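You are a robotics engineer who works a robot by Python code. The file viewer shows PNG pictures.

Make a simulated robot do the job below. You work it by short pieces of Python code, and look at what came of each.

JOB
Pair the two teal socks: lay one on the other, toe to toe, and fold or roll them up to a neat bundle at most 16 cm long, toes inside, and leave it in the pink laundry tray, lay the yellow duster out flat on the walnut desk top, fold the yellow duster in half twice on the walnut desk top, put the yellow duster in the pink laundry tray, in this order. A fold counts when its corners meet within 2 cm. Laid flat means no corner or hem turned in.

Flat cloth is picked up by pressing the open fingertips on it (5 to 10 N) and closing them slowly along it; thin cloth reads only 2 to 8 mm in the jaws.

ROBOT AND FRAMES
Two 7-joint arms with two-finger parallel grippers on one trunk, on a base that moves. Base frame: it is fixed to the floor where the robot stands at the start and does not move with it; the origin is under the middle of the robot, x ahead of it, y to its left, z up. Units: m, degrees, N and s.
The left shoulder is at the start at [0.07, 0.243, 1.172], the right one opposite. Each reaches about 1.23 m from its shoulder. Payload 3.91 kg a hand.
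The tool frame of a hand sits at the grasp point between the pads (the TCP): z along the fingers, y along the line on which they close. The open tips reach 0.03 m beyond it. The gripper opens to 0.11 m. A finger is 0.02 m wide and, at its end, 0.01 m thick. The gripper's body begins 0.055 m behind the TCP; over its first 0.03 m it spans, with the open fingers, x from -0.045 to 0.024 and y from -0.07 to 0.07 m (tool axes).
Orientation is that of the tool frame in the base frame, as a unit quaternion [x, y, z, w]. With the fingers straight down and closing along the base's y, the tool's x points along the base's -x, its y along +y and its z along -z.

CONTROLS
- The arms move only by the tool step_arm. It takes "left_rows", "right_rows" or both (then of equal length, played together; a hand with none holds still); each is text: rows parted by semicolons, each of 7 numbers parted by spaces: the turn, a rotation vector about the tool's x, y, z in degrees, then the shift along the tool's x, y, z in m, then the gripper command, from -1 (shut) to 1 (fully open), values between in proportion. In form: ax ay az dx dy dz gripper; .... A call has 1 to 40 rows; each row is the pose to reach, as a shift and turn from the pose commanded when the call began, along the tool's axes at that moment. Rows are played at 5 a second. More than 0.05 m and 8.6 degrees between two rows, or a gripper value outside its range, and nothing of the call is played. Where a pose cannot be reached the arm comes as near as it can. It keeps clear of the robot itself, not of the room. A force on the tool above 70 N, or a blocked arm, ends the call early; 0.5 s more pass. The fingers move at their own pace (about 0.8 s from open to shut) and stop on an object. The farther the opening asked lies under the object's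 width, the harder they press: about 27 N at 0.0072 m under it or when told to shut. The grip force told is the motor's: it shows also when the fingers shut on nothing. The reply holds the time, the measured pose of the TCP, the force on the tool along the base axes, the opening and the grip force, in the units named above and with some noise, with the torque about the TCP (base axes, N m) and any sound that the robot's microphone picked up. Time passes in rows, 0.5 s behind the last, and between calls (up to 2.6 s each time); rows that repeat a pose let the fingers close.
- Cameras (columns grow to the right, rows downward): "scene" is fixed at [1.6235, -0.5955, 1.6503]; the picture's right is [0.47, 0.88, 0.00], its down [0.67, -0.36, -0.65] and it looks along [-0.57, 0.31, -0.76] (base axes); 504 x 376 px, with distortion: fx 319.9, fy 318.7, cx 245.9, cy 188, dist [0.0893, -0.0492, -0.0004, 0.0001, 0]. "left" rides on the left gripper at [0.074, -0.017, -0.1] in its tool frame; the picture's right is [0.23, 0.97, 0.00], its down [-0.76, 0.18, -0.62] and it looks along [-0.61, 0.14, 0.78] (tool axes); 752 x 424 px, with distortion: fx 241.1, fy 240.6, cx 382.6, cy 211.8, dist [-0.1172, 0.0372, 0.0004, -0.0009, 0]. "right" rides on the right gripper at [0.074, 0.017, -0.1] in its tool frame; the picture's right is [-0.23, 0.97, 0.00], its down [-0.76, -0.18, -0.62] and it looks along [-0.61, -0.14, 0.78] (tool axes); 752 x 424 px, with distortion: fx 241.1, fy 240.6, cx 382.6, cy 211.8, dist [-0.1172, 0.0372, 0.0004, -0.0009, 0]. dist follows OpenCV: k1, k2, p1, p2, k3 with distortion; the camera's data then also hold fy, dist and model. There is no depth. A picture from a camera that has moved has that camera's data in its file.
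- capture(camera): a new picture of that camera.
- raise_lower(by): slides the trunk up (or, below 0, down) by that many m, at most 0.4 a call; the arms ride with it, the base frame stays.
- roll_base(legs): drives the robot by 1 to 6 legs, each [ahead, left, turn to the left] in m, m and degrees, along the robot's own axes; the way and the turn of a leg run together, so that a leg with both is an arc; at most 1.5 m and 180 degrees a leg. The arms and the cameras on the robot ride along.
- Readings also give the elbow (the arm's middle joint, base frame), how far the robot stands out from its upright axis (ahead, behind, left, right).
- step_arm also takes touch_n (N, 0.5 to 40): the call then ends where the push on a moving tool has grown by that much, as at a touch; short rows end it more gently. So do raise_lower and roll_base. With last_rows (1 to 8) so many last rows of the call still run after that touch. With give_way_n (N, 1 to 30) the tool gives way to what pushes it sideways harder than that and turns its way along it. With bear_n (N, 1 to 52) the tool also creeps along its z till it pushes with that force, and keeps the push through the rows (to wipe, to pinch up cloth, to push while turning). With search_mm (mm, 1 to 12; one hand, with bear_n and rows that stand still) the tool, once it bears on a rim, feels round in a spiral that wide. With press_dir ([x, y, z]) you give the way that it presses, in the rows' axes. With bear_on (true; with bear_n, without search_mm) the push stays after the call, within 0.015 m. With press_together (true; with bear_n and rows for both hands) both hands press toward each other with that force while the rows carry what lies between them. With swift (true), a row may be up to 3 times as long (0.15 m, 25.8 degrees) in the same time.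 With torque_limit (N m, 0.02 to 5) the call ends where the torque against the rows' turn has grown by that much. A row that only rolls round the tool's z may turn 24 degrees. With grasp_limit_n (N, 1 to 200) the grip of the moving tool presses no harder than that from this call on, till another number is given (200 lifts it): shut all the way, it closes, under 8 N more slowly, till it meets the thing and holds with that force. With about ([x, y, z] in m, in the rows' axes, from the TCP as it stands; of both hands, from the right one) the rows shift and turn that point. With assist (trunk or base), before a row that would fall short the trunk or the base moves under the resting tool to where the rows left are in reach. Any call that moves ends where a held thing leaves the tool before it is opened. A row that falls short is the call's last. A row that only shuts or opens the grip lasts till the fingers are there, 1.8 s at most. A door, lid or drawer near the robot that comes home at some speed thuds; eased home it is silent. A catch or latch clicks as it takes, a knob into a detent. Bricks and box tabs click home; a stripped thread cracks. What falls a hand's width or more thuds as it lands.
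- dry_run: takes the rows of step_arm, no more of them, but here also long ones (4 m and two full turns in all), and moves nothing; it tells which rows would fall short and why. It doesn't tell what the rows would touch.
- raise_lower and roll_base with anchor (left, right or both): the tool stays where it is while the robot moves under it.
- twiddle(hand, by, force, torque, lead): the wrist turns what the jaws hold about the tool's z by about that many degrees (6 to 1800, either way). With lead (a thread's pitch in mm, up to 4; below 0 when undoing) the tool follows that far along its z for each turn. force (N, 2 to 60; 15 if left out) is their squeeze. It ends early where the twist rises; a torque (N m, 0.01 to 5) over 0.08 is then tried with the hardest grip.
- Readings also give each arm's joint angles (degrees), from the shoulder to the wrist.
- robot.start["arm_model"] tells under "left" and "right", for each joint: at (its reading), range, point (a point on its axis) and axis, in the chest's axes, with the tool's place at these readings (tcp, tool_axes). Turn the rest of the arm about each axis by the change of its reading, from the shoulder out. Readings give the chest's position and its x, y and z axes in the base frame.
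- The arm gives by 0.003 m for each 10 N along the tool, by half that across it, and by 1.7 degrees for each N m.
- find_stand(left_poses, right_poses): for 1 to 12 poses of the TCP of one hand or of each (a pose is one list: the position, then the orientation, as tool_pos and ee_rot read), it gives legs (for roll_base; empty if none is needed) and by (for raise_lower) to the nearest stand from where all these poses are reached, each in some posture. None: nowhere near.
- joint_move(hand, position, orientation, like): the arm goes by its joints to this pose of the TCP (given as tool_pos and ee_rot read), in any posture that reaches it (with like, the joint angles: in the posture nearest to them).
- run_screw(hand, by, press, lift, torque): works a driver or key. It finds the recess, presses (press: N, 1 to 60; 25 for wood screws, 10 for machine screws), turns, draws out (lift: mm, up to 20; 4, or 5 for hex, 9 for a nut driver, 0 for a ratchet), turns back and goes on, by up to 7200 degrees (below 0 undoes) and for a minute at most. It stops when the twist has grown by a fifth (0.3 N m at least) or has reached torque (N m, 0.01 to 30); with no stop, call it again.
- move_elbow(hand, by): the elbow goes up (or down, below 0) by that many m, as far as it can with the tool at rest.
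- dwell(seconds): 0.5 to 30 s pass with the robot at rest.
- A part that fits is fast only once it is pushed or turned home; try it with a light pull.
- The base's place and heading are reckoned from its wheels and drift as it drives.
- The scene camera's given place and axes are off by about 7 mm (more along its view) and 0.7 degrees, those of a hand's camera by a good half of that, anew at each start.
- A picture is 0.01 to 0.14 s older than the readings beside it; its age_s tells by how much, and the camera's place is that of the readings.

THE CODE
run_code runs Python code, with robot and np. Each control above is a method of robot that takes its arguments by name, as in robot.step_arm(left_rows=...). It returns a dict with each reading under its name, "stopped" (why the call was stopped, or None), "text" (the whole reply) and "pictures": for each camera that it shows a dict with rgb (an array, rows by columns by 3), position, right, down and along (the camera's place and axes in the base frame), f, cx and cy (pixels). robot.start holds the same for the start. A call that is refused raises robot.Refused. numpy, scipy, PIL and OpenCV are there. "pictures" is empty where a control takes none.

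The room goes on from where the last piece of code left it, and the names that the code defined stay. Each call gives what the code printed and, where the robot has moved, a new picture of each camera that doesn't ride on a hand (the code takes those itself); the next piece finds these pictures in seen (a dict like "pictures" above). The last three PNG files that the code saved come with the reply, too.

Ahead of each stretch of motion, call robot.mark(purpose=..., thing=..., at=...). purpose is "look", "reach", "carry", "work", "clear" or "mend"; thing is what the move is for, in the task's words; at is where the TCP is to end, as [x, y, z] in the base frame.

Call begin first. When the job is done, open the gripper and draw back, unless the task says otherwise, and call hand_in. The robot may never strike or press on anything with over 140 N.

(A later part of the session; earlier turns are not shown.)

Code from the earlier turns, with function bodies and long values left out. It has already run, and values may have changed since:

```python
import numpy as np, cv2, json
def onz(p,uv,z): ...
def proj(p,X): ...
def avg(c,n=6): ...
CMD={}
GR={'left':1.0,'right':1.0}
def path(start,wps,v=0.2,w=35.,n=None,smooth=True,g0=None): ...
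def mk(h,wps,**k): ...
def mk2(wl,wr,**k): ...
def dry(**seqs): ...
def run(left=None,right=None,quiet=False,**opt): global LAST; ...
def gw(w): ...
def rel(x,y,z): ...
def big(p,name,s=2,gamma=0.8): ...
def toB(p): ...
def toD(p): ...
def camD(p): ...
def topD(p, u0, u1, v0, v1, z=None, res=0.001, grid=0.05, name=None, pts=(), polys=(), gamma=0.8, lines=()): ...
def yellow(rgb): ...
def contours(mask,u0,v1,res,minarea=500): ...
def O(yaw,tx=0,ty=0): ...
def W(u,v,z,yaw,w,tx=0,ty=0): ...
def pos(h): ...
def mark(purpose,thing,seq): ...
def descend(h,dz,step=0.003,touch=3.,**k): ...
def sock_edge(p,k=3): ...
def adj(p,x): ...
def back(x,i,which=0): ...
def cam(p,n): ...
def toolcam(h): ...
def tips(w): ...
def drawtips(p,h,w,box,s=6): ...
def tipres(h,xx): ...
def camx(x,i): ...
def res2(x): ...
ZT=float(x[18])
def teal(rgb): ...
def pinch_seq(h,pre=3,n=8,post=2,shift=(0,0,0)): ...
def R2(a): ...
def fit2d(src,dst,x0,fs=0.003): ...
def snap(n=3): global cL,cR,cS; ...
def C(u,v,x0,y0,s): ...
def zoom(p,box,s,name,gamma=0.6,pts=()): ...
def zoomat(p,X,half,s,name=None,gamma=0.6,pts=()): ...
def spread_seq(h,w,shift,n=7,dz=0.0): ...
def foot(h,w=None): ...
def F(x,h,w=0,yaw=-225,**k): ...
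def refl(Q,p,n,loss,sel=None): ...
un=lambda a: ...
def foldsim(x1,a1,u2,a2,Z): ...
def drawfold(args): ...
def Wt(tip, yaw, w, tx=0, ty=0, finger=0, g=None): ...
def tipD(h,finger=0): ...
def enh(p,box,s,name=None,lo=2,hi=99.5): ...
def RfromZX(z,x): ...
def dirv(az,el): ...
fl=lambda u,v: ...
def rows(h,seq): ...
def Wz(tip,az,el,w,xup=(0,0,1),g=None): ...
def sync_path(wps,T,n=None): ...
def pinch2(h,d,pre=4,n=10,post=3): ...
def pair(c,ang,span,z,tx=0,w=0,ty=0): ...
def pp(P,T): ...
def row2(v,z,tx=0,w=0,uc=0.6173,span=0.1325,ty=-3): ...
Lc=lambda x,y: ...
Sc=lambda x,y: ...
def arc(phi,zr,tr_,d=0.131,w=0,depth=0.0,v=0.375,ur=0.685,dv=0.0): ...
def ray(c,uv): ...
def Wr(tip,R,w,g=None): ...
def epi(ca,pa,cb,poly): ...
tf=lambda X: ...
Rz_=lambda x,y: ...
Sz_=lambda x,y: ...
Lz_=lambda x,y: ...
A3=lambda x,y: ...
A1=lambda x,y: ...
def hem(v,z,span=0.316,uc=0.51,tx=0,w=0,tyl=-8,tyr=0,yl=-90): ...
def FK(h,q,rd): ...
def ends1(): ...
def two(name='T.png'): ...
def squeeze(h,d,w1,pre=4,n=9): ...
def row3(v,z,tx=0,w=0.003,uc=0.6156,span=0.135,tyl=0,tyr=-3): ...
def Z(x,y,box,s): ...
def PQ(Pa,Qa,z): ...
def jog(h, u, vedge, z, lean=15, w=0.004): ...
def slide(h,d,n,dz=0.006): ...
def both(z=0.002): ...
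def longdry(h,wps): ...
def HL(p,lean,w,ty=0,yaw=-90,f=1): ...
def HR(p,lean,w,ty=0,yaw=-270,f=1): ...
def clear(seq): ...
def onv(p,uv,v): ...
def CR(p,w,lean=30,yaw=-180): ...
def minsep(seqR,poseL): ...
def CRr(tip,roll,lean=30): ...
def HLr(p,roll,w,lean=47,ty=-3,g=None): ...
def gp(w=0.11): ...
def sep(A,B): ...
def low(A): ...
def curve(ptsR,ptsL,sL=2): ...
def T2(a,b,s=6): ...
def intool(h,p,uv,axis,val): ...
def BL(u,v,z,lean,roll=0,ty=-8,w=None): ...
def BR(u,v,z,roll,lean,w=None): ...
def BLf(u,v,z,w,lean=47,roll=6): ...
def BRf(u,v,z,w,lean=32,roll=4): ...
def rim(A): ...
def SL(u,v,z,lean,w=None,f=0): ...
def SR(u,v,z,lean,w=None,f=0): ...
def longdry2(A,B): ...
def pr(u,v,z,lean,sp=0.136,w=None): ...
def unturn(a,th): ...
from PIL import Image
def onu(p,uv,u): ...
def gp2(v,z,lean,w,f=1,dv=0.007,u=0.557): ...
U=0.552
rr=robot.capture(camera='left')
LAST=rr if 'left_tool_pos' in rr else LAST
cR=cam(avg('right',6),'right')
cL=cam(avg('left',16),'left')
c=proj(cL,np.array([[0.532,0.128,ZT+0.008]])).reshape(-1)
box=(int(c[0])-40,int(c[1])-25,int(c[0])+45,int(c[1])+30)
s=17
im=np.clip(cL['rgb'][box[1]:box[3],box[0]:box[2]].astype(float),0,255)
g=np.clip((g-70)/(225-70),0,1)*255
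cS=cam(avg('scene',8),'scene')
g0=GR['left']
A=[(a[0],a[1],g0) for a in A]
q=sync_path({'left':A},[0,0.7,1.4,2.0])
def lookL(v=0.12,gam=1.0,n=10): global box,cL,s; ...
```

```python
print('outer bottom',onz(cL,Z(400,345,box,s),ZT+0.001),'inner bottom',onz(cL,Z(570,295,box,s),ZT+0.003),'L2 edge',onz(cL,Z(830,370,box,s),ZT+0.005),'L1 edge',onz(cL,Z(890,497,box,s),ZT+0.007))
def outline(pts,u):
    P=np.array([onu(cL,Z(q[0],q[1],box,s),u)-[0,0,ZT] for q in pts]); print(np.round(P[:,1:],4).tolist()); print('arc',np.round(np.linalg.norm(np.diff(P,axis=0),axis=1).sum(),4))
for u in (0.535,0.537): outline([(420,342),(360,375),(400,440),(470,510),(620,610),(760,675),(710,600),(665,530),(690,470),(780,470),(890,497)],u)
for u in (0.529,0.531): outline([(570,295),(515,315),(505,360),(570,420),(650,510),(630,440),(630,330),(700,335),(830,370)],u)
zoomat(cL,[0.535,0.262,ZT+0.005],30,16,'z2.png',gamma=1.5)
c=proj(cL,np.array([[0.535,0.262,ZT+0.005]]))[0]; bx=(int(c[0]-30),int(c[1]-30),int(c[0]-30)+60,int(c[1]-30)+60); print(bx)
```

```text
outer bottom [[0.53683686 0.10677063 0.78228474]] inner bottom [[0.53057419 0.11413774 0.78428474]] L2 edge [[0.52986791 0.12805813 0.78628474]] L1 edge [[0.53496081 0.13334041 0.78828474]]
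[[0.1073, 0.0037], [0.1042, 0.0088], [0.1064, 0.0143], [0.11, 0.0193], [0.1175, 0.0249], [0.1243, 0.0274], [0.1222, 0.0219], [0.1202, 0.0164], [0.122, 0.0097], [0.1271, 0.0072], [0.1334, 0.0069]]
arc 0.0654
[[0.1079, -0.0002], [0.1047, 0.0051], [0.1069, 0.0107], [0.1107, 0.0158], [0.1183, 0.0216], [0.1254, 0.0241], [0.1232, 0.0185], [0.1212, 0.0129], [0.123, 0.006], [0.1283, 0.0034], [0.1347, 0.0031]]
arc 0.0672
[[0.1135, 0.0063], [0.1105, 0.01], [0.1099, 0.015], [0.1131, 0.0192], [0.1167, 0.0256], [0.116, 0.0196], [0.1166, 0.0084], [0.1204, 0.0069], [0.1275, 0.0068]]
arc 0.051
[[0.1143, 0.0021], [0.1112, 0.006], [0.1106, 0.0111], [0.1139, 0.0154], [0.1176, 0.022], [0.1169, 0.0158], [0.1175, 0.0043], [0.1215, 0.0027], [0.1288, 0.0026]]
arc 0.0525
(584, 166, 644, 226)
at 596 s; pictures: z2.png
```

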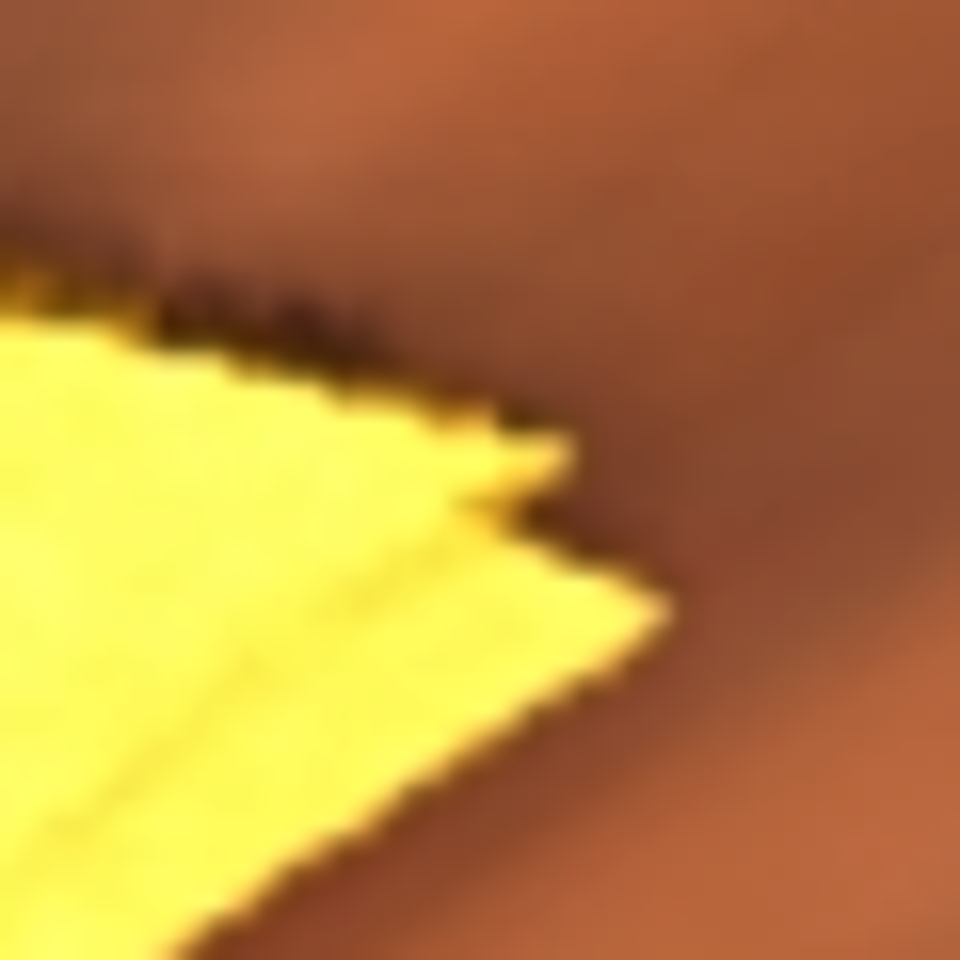

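```python
for nm,q_,z in [('tipA',(578,445),0.003),('tipA',(578,445),0.007),('L2',(678,610),0.004),('nub',(495,410),0.003)]:
    print(nm,np.round(onz(cL,Z(q_[0],q_[1],bx,16),ZT+z),4))
A=[SL(U,0.112,0.038,0,0.037,1),SL(0.557,0.135,0.052,-12,0.05,1)]
A[0]=(A[0][0],A[0][1],g0)
q=sync_path({'left':A},[0,0.7,1.5])
q['left']=[(p,R,g0 if i<len(q['left'])-4 else gw(0.05)) for i,(p,R,g) in enumerate(q['left'])]
print(sep(q['left'],[(CMD['right'][0],CMD['right'][1],GR['right'])]*len(q['left'])).min())
mark('clear','yellow duster',q['left'])
r=run(**q)
for h in('left',): print(h,tipD(h,1)-[0,0,ZT],tipD(h,-1)-[0,0,ZT])
```

```text
tipA [[0.5328 0.2659 0.7843]]
tipA [[0.5308 0.2608 0.7883]]
L2 [[0.5389 0.2777 0.7853]]
nub [[0.5323 0.2606 0.7843]]
0.035
t 598.6 stopped: None | base [0.4954, -0.8486, 71.3]
  left [0.8626, -0.4241, 0.8578] F [0.2, 0.4, 0.1] w 0.0504 g 0.1 q [80.4, 9.7, -103.0, 116.8, 59.9, -78.1, 22.4] elb [0.4089, -0.1826, 1.128]
   ["left joints allow a turn about the tool's z of: [220.0, -190.0]", 'stops so far: 1']
left [0.55637077 0.13365699 0.05273033] [0.55785531 0.08438192 0.0422459 ]
at 599 s; pictures: scene
```

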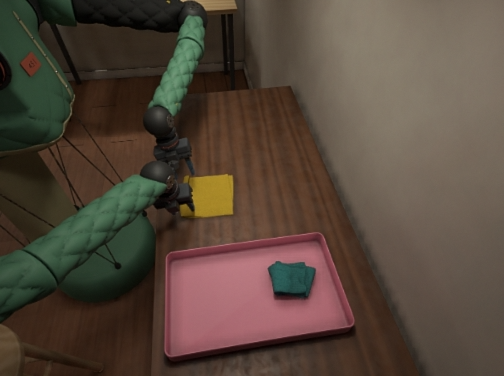

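```python
lookL(gam=0.9,n=14); p5L=cL
zoomat(cL,[0.535,0.262,ZT+0.005],25,20,'z2.png',gamma=1.8)
c=proj(cL,np.array([[0.535,0.262,ZT+0.005]]))[0]; bx=(int(c[0]-25),int(c[1]-25),int(c[0]-25)+50,int(c[1]-25)+50); print(bx,cL['position'])
```

```text
(341, 76, 461, 156)
(515, 115, 565, 165) [0.46808782 0.06619542 0.94024261]
at 599 s; pictures: z1.png, t1.png, z2.png
```

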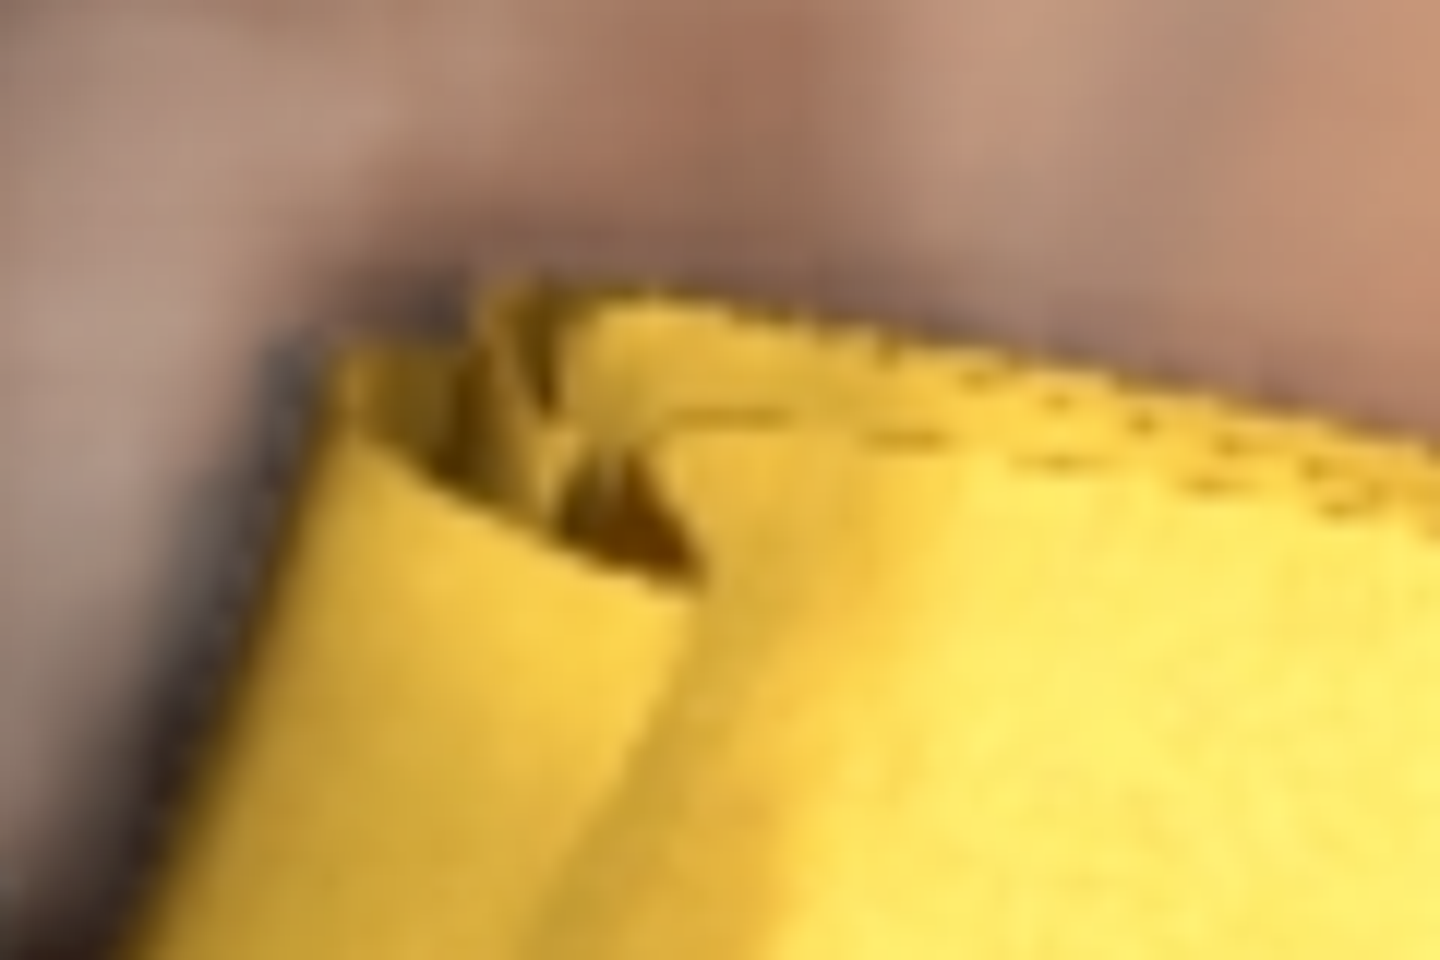

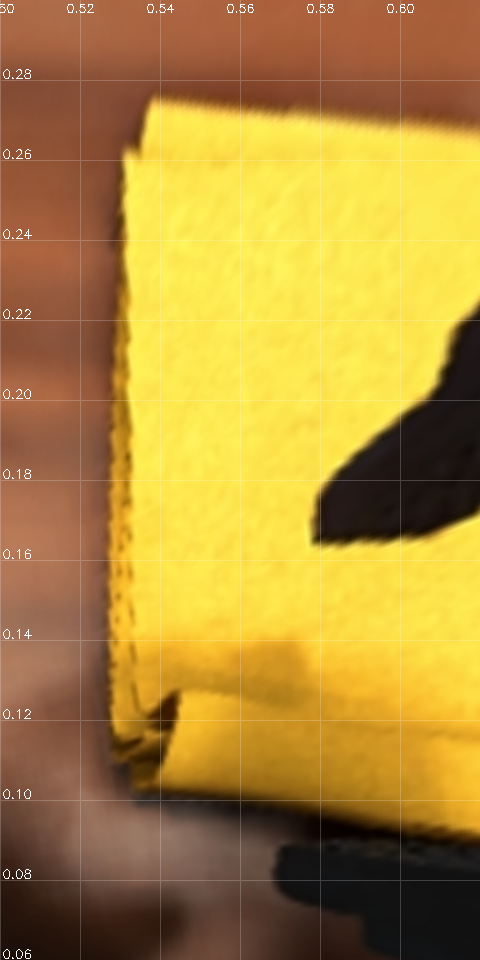

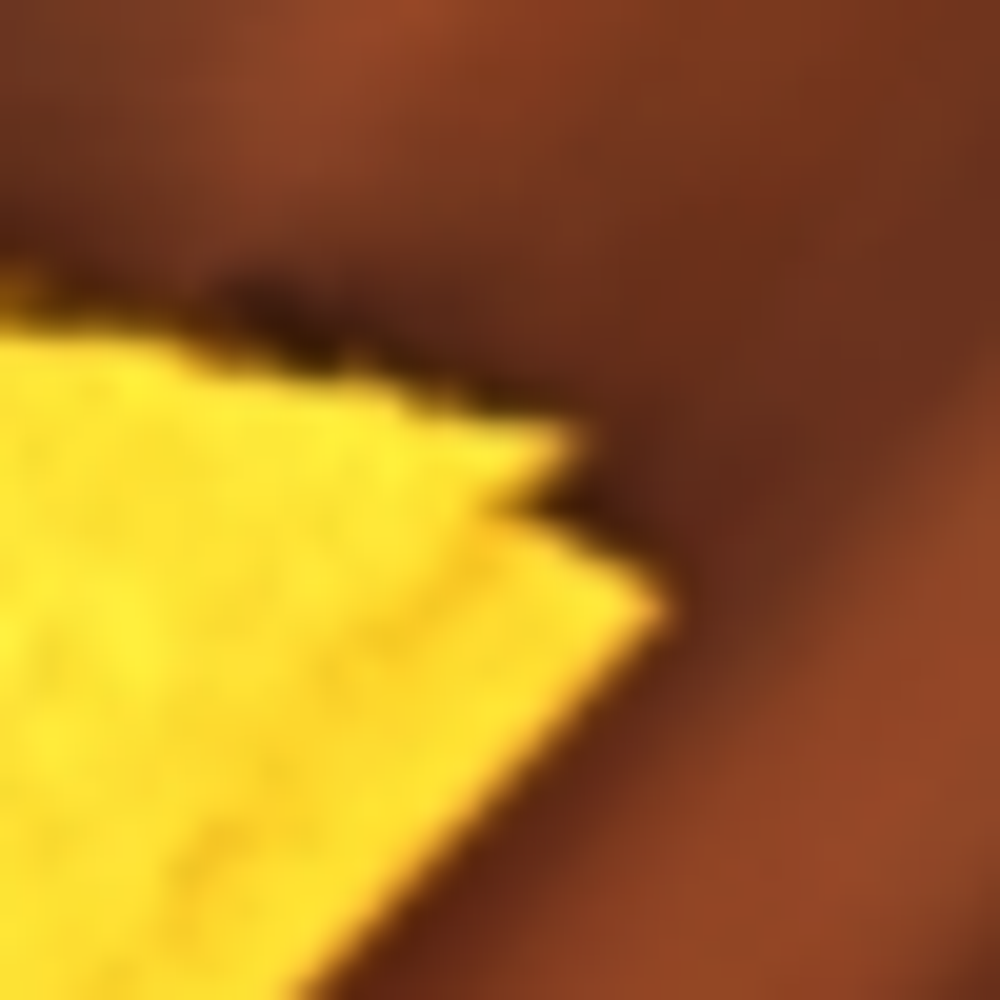

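```python
print('outer bottom',onz(cL,Z(380,342,box,s),ZT+0.001),'inner bottom',onz(cL,Z(525,280,box,s),ZT+0.003),'L2 edge',onz(cL,Z(770,318,box,s),ZT+0.005),'L1 edge',onz(cL,Z(900,440,box,s),ZT+0.007))
for u in (0.534,0.536): outline([(380,342),(335,360),(345,420),(440,490),(550,535),(620,570),(700,592),(690,530),(650,460),(665,422),(740,415),(900,440)],u)
for u in (0.528,0.530): outline([(525,280),(480,295),(485,335),(520,390),(550,432),(560,370),(585,310),(650,297),(770,318)],u)
for nm,q_,z in [('L1',(590,430),0.007),('L2',(675,610),0.004),('notch',(490,508),0.004)]:
    print(nm,np.round(onz(cL,Z(q_[0],q_[1],bx,20),ZT+z),4))
cR=cam(avg('right',8),'right'); cS=cam(avg('scene',10),'scene')
topD(cR,0.56,0.74,0.06,0.30,z=ZT+0.005,res=0.0003,grid=0.02,name='t3.png',gamma=1.0)
zoom(cS,(165,160,245,230),12,'z3.png',gamma=0.9)
```

```text
outer bottom [[0.53450135 0.10574201 0.78228474]] inner bottom [[0.52874097 0.11244849 0.78428474]] L2 edge [[0.52753803 0.12623753 0.78628474]] L1 edge [[0.53234545 0.13545006 0.78828474]]
[[0.1054, 0.0022], [0.1024, 0.0056], [0.1019, 0.013], [0.106, 0.0196], [0.1114, 0.0228], [0.1147, 0.0255], [0.1188, 0.0265], [0.1199, 0.0196], [0.1194, 0.0118], [0.1215, 0.0064], [0.1268, 0.0037], [0.1372, 0.0031]]
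arc 0.0716
[[0.1066, -0.0026], [0.1035, 0.0009], [0.1029, 0.0086], [0.1072, 0.0154], [0.1128, 0.0186], [0.1161, 0.0214], [0.1204, 0.0225], [0.1216, 0.0154], [0.121, 0.0073], [0.1232, 0.0018], [0.1287, -0.001], [0.1394, -0.0016]]
arc 0.0738
[[0.1119, 0.0049], [0.1087, 0.0081], [0.1081, 0.0133], [0.1088, 0.0195], [0.1095, 0.0239], [0.1116, 0.0161], [0.1148, 0.0076], [0.1194, 0.004], [0.1267, 0.0038]]
arc 0.0507
[[0.1134, -0.0002], [0.1101, 0.0031], [0.1095, 0.0084], [0.1102, 0.0148], [0.111, 0.0194], [0.1132, 0.0114], [0.1164, 0.0025], [0.1212, -0.0011], [0.1287, -0.0014]]
arc 0.0523
L1 [[0.5296 0.2601 0.7883]]
L2 [[0.5383 0.277  0.7853]]
notch [[0.5354 0.2617 0.7853]]
at 599 s; pictures: t3.png, z3.png
```

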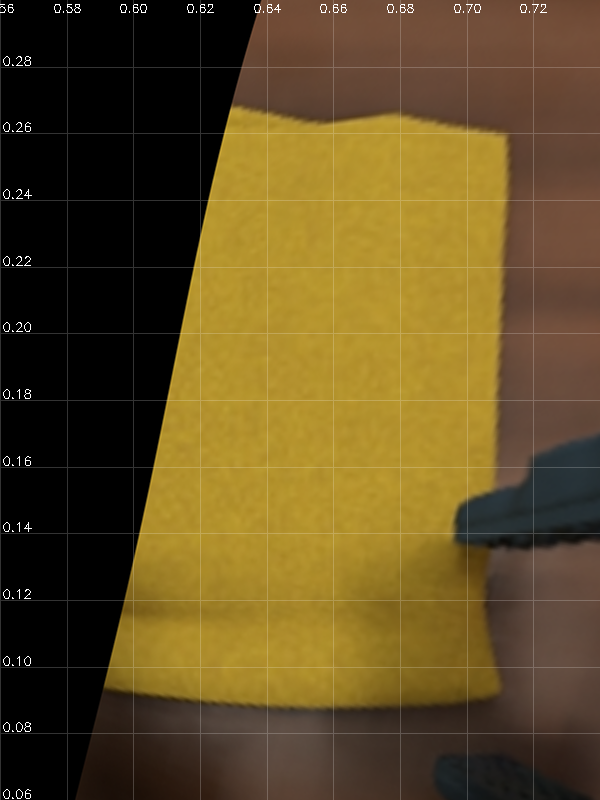

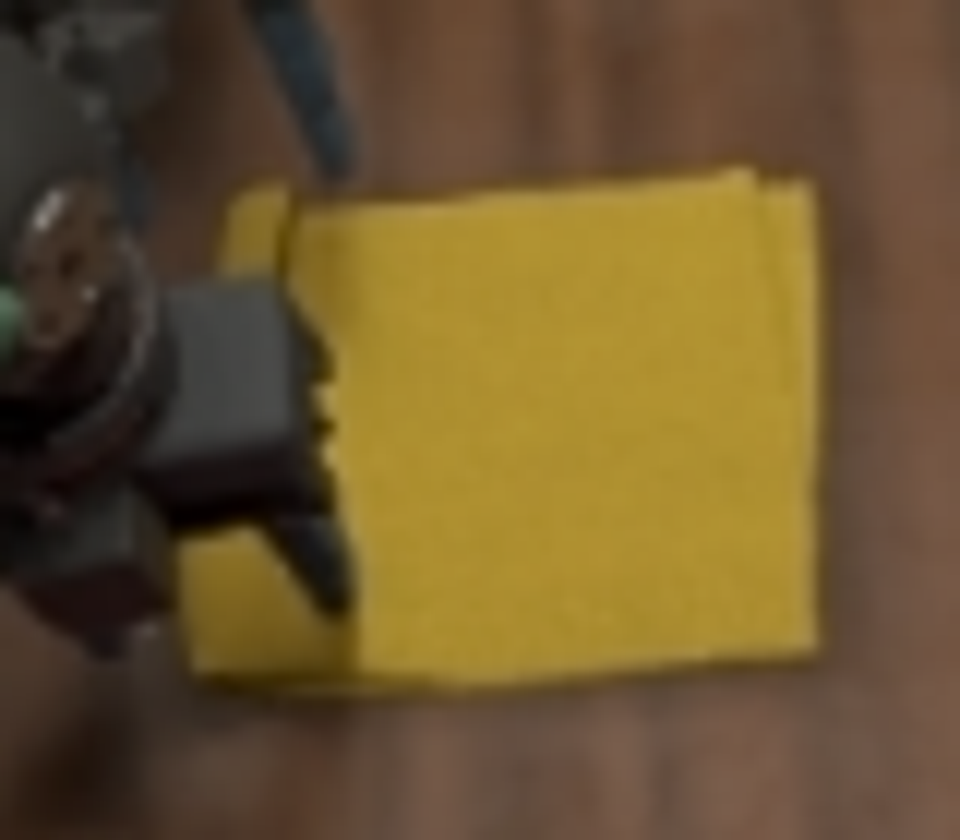

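```python
cS=cam(avg('scene',30),'scene'); print(cS['position'])
bs=(220,168,240,184); zoom(cS,bs,60,'z3.png',gamma=1.0)
for nm,X in [('L1',[0.5296,0.2601,ZT+0.007]),('L2',[0.5383,0.277,ZT+0.004])]:
    p_=proj(cS,np.array([X]))[0]; print(nm,p_,(p_-np.array(bs[:2])+0.5)*60)
```

```text
[1.30991099 0.20789389 1.64869744]
L1 [227.75774951 173.6114001 ] [495.46497089 366.68400578]
L2 [232.68860639 175.4779631 ] [791.3163834  478.67778613]
at 599 s; pictures: z3.png
```

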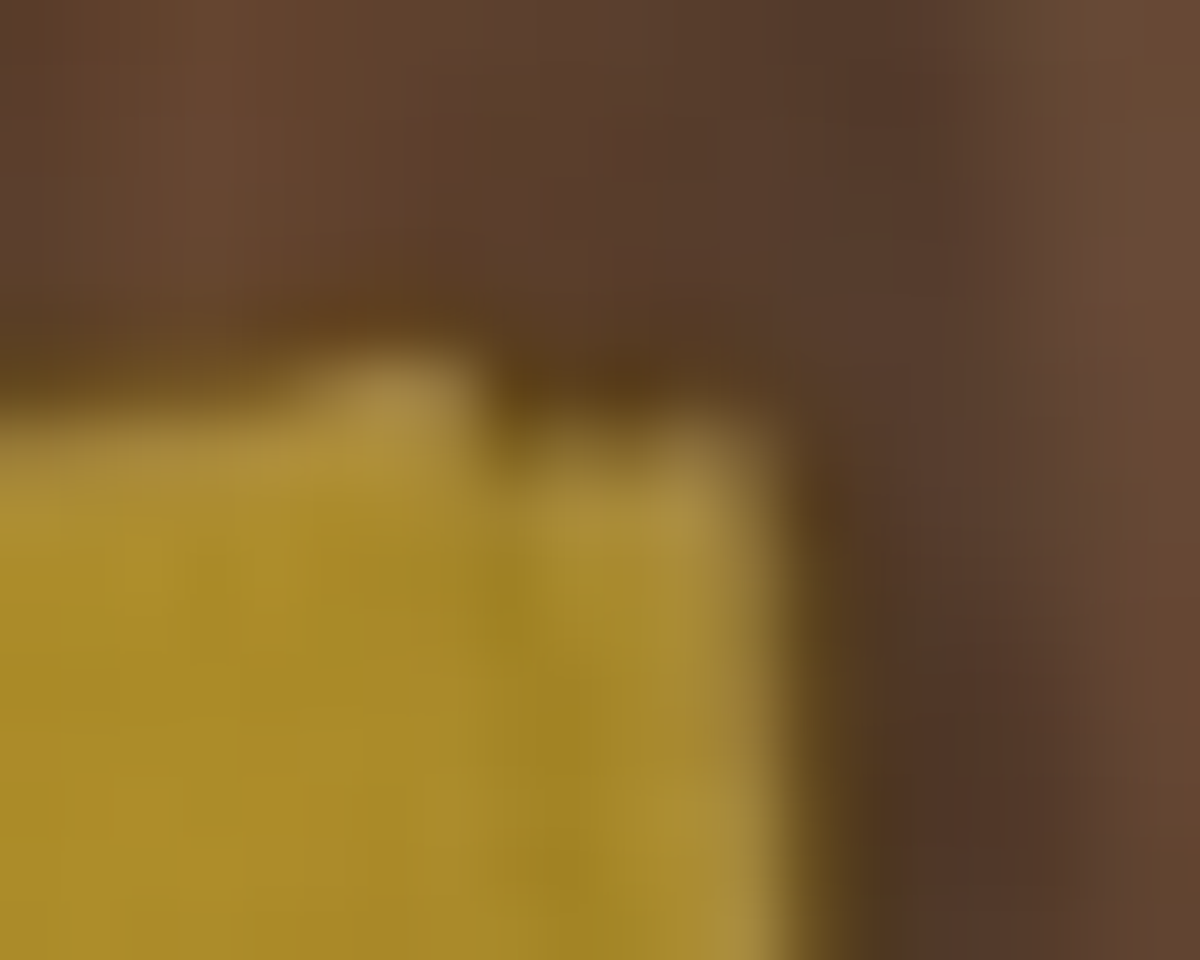

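```python
for q_ in [(700,592),(660,720),(600,830),(540,930)]:
    print(np.round(onz(cL,Z(q_[0],q_[1],box,s),ZT+0.0255),4),np.round(onz(cL,Z(q_[0],q_[1],box,s),ZT+0.022),4))
r=robot.dwell(seconds=1.0)
U=0.553
A=[SL(U,0.118,0.042,-6,0.036,1),SL(U,0.1135,0.029,-3,0.036,1)]
B=[SR(0.695,0.122,0.028,-6,0.044,1),SR(0.695,0.120,0.017,-3,0.044,1)]
q=sync_path({'left':A,'right':B},[0,0.8,1.6])
def fixg(seq,g): return [(p,R,g) for p,R,_ in seq]
q['left']=fixg(q['left'],gw(0.036)); q['right']=fixg(q['right'],gw(0.044))
print(low(q['left']).min(),low(q['right']).min(),sep(q['left'],q['right']).min())
mark('reach','yellow duster',q['left'])
r=run(**q)
for h in('left','right'): print(h,tipD(h,1)-[0,0,ZT],tipD(h,-1)-[0,0,ZT])
```

```text
[[0.5345 0.1192 0.8068]] [[0.5363 0.1206 0.8033]]
[[0.5422 0.1194 0.8068]] [[0.5442 0.1207 0.8033]]
[[0.5495 0.118  0.8068]] [[0.5516 0.1194 0.8033]]
[[0.5564 0.1164 0.8068]] [[0.5587 0.1177 0.8033]]
0.025 0.012 0.036
t 602.0 stopped: None | base [0.4954, -0.8486, 71.3]
  left [0.8559, -0.4304, 0.838] F [-0.2, -0.7, -1.0] w 0.0356 g 0.0 q [78.4, 11.0, -102.1, 114.8, 67.8, -75.2, 17.0] elb [0.3955, -0.1829, 1.1118]
  right [1.0021, -0.4794, 0.8262] F [0.2, 0.0, -0.3] w 0.0433 g 0.1 q [57.7, 79.0, -83.3, 131.7, -107.9, 64.4, -35.3] elb [1.2831, -0.9135, 1.1554]
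   ["left joints allow a turn about the tool's z of: [190.0, -180.0]", "right joints allow a turn about the tool's z of: [210.0, -130.0]", 'stops so far: 1']
left [0.5527588  0.11396641 0.02801794] [0.55296725 0.07841888 0.02609724]
right [0.69712948 0.11964937 0.01678892] [0.69658521 0.07642181 0.01434515]
at 602 s; pictures: scene
```

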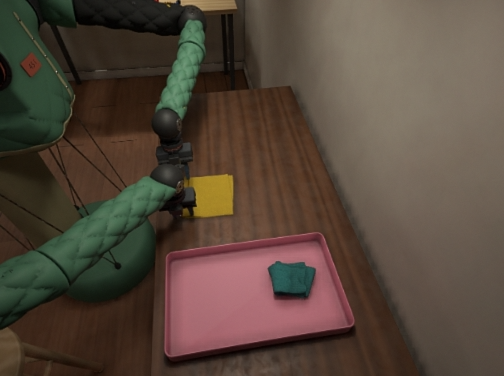

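```python
lookL(gam=0.8,n=10); p6L=cL
cR=cam(avg('right',6),'right'); p6R=cR
zoom(cR,(250,40,520,240),4,'z2.png',gamma=0.9)
print(cL['position'])
```

```text
(370, 102, 490, 182)
[0.46350955 0.07306166 0.92630917]
at 602 s; pictures: z1.png, t1.png, z2.png
```

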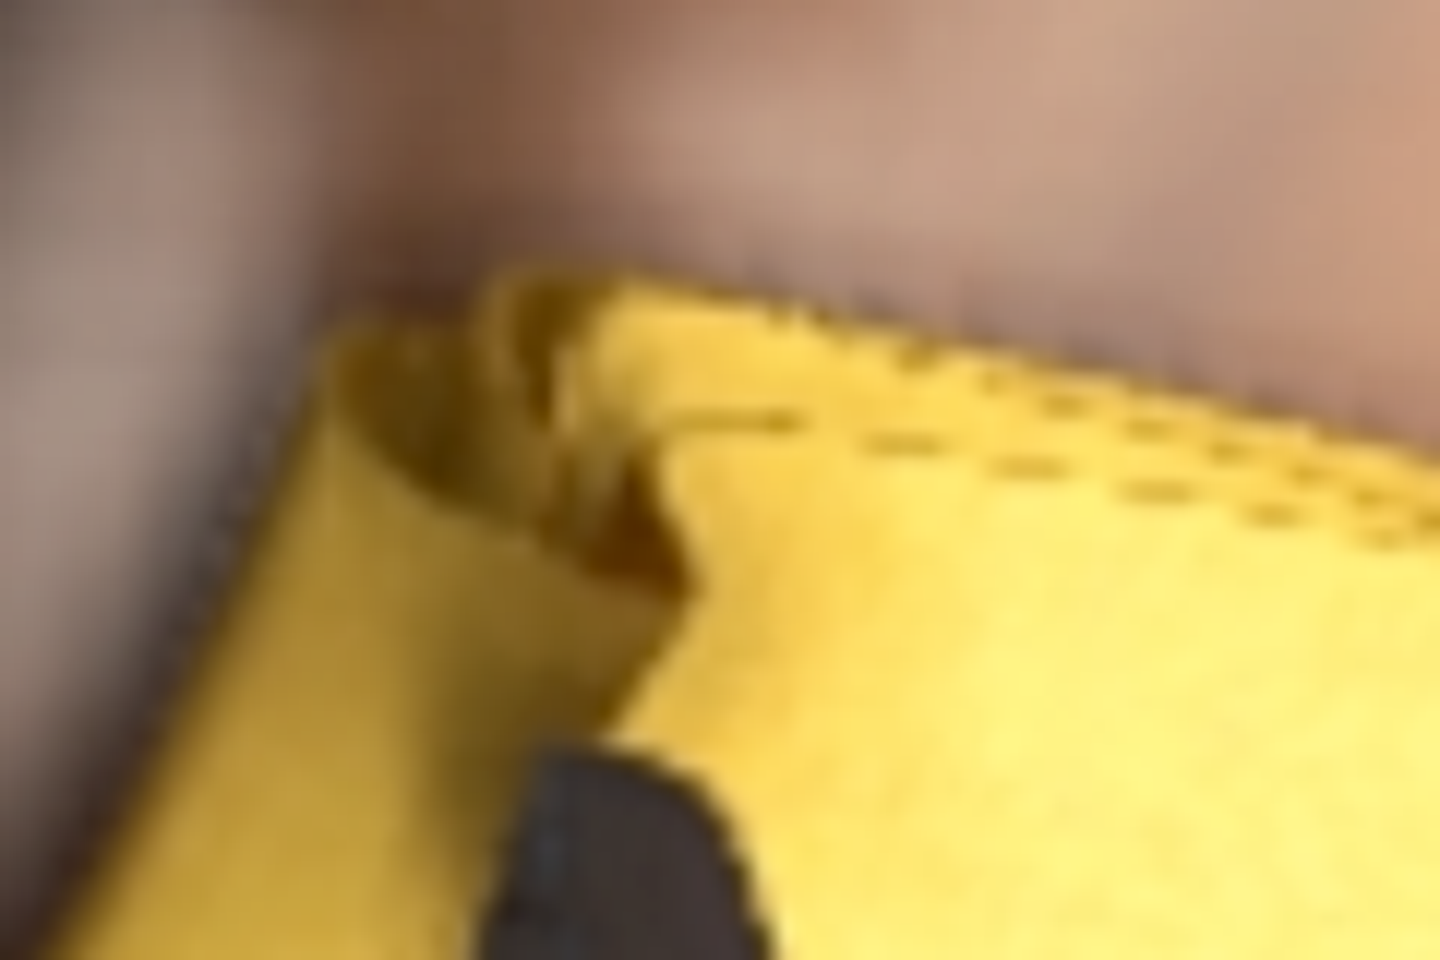

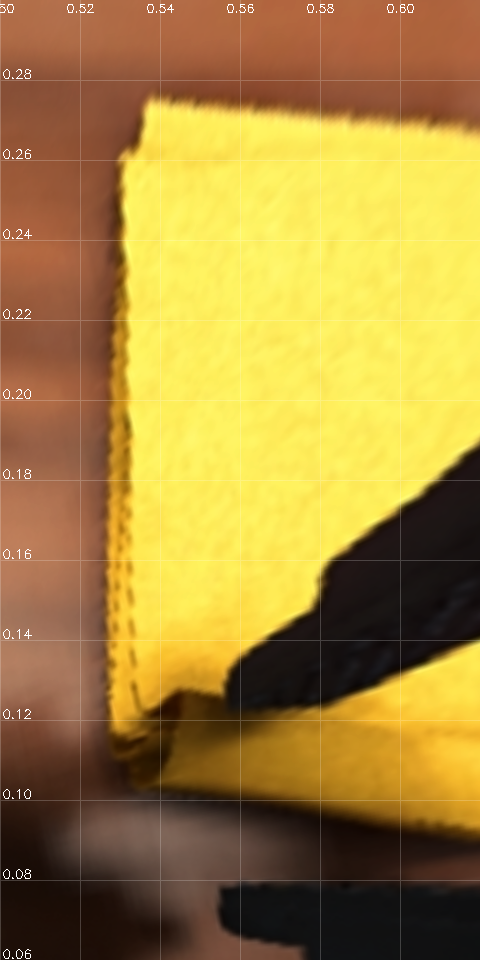

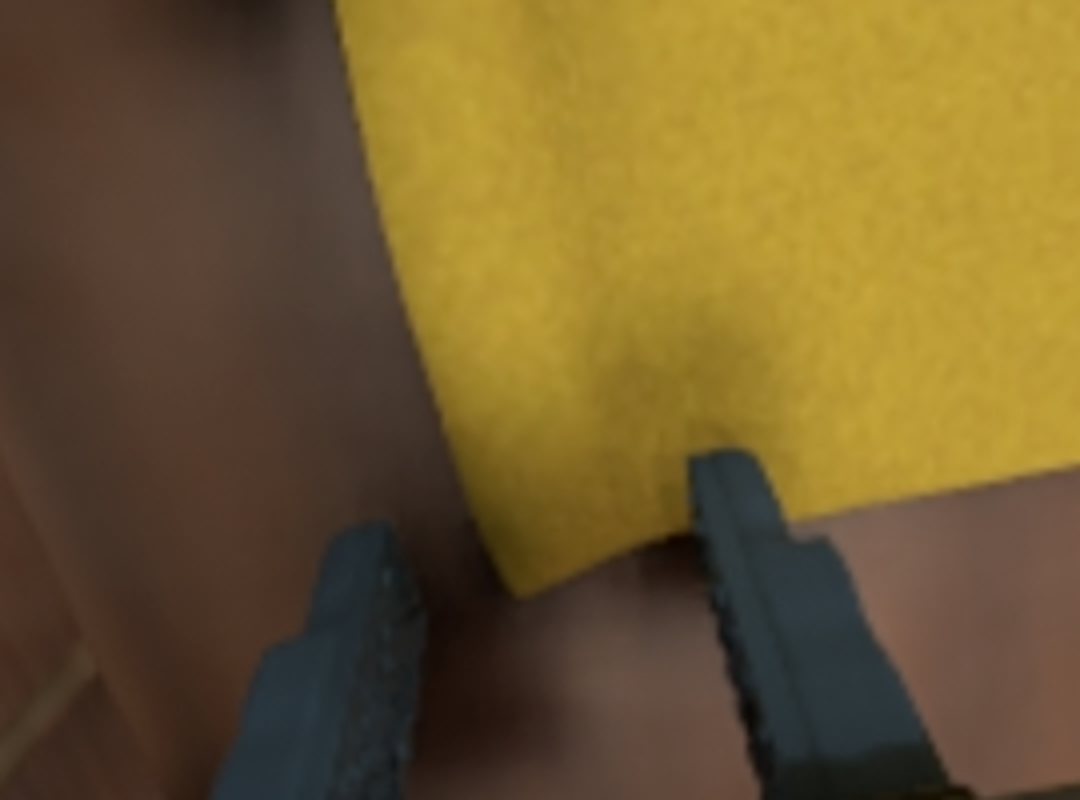

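```python
A=[SL(U,0.1115,0.0245,-3,0.036,1),SL(U,0.1145,0.017,-3,0.036,1),SL(U,0.1195,0.0095,-3,0.036,1)]
B=[SR(0.692,0.121,0.014,-3,0.044,1),SR(0.689,0.121,0.010,-2,0.044,1),SR(0.689,0.121,0.007,-2,0.044,1)]
q=sync_path({'left':A,'right':B},[0,0.6,1.3,2.1])
q['left']=fixg(q['left'],gw(0.036)); q['right']=fixg(q['right'],gw(0.044))
print(low(q['left']).min(),low(q['right']).min(),sep(q['left'],q['right']).min())
mark('reach','yellow duster',q['left'])
r=run(**q)
for h in('left','right'): print(h,tipD(h,1)-[0,0,ZT],tipD(h,-1)-[0,0,ZT])
lookL(gam=0.7,n=10); p7L=cL
cR=cam(avg('right',6),'right'); p7R=cR
zoom(cR,(250,40,520,240),4,'z2.png',gamma=0.9)
```

```text
0.006 0.003 0.038
t 604.9 stopped: None | base [0.4954, -0.8486, 71.3]
  left [0.8581, -0.4264, 0.8199] F [1.1, -0.1, 4.1] w 0.0356 g 0.1 q [77.3, 10.9, -102.9, 113.5, 66.5, -74.3, 16.1] elb [0.3947, -0.1851, 1.0989]
  right [0.9962, -0.4765, 0.8161] F [-0.3, -0.4, 0.2] w 0.0433 g 0.0 q [57.1, 77.8, -83.5, 130.8, -107.5, 64.5, -35.8] elb [1.2829, -0.9057, 1.1483]
   ["left joints allow a turn about the tool's z of: [200.0, -190.0]", "right joints allow a turn about the tool's z of: [210.0, -130.0]", 'stops so far: 1']
left [0.55354656 0.1185197  0.00995697] [0.55368953 0.08297595 0.00796167]
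right [0.69022928 0.11981533 0.00625058] [0.69004204 0.07654344 0.00470181]
(367, 116, 487, 196)
at 605 s; pictures: scene, z1.png, t1.png, z2.png
```

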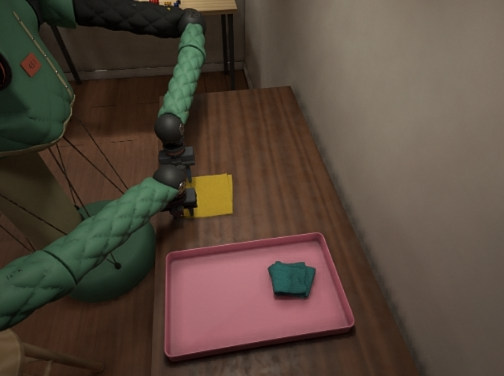

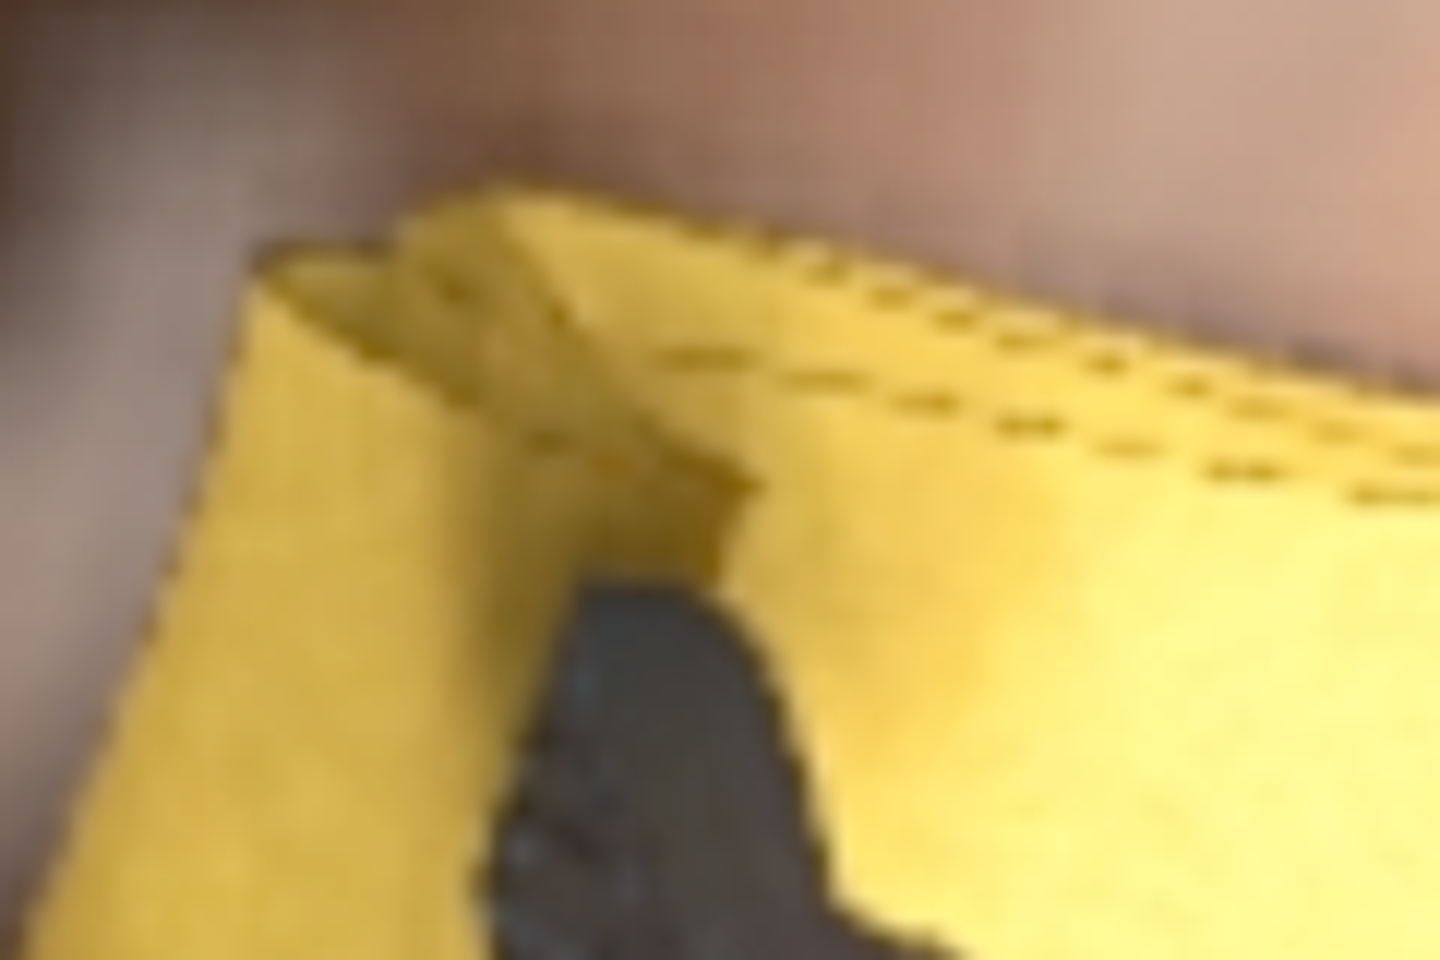

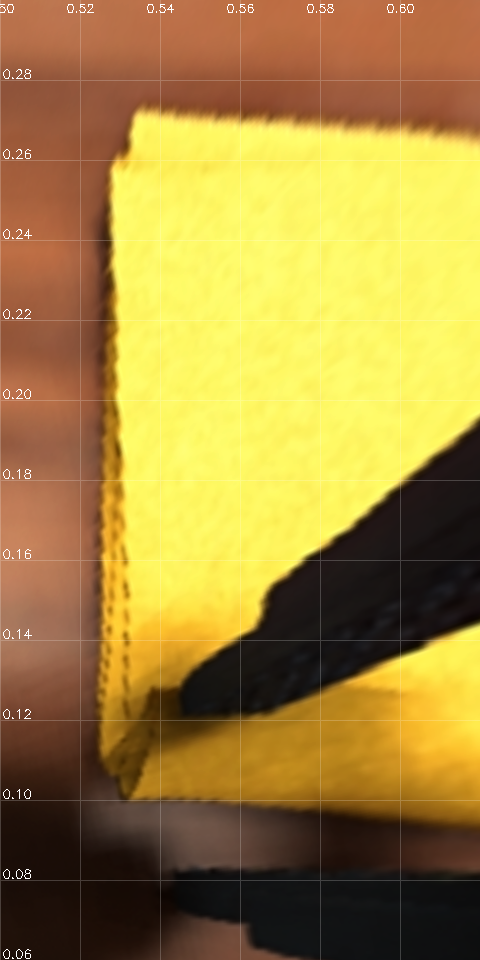

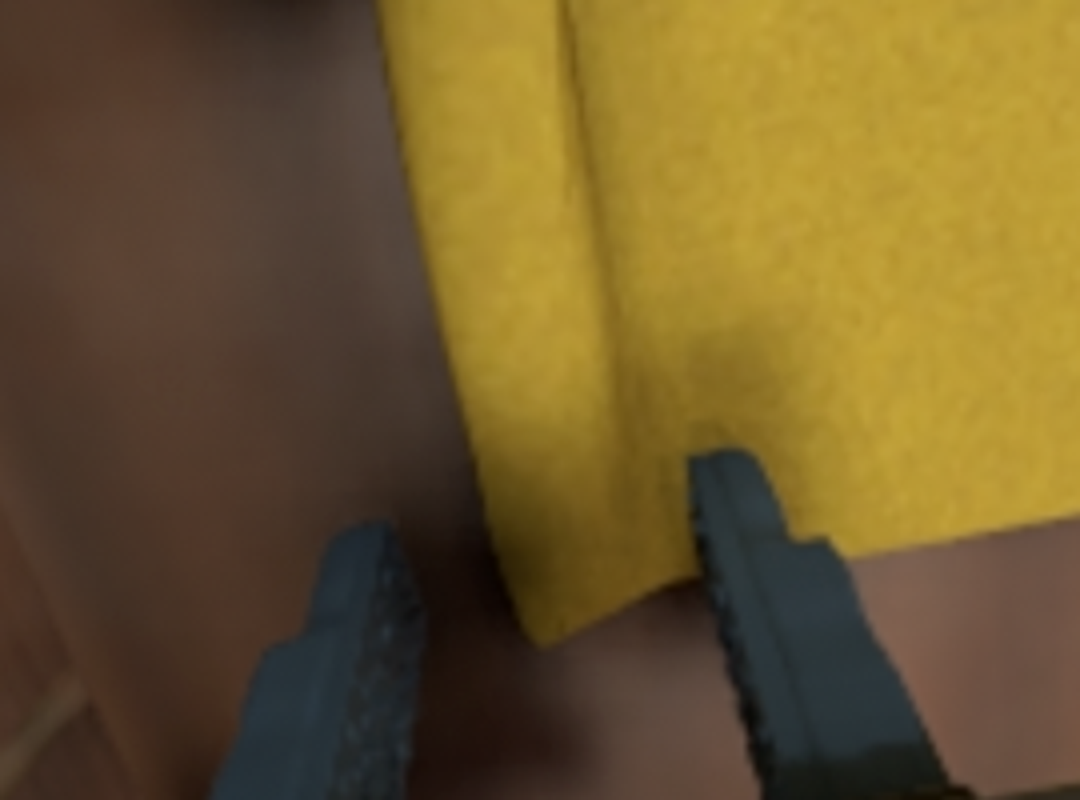

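```python
A=[SL(U,0.1205,0.017,-10,0.036,1),SL(U,0.123,0.025,-23,0.036,1),SL(U,0.1235,0.0295,-35,0.036,1)]
q=sync_path({'left':A},[0,0.6,1.2,1.9])
q['left']=fixg(q['left'],gw(0.036))
print(low(q['left']),sep(q['left'],[(CMD['right'][0],CMD['right'][1],GR['right'])]*len(q['left'])).min())
dry(**q)
mark('mend','yellow duster',q['left'])
r=run(**q)
for h in('left','right'): print(h,tipD(h,1)-[0,0,ZT],tipD(h,-1)-[0,0,ZT],toD(np.array(r[h+'_elbow'])))
```

```text
[0.006 0.006 0.007 0.007 0.007 0.006 0.005 0.004 0.003 0.002 0.001 0.001] 0.036
DRY every row is in reach
t 607.6 stopped: None | base [0.4954, -0.8486, 71.3]
  left [0.856, -0.4348, 0.8229] F [-0.9, -0.1, 0.3] w 0.0356 g 0.1 q [79.7, 4.9, -112.4, 120.2, 34.4, -88.7, 36.9] elb [0.4525, -0.1986, 1.1177]
   ["left joints allow a turn about the tool's z of: [240.0, -210.0]", 'stops so far: 1']
left [0.55234724 0.1222756  0.02751496] [0.55515295 0.09317875 0.00719597] [0.09149353 0.18101486 1.1177    ]
right [0.69006914 0.11997139 0.00665058] [0.6898819  0.0766995  0.00510181] [ 1.10948689 -0.21151321  1.149     ]
at 608 s; pictures: scene
```

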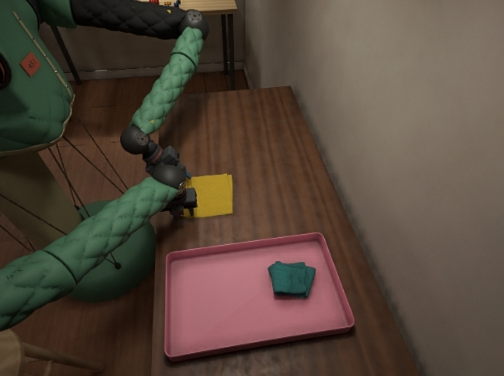

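```python
def lookL2(v=0.112,gam=0.8,n=10,uc=0.54):
    global cL,box,s
    cL=cam(avg('left',n),'left')
    c=proj(cL,np.array([[uc,v,ZT+0.016]])).reshape(-1)
    box=(int(c[0])-55,int(c[1])-42,int(c[0])+65,int(c[1])+48); s=11; print(box)
    zoom(cL,box,s,'z1.png',gamma=gam)
    topD(cL,0.50,0.62,0.06,0.30,z=ZT+0.005,res=0.00025,grid=0.02,name='t1.png',gamma=1.3)
lookL2(); p8L=cL
```

```text
(335, 110, 455, 200)
at 608 s; pictures: z1.png, t1.png
```

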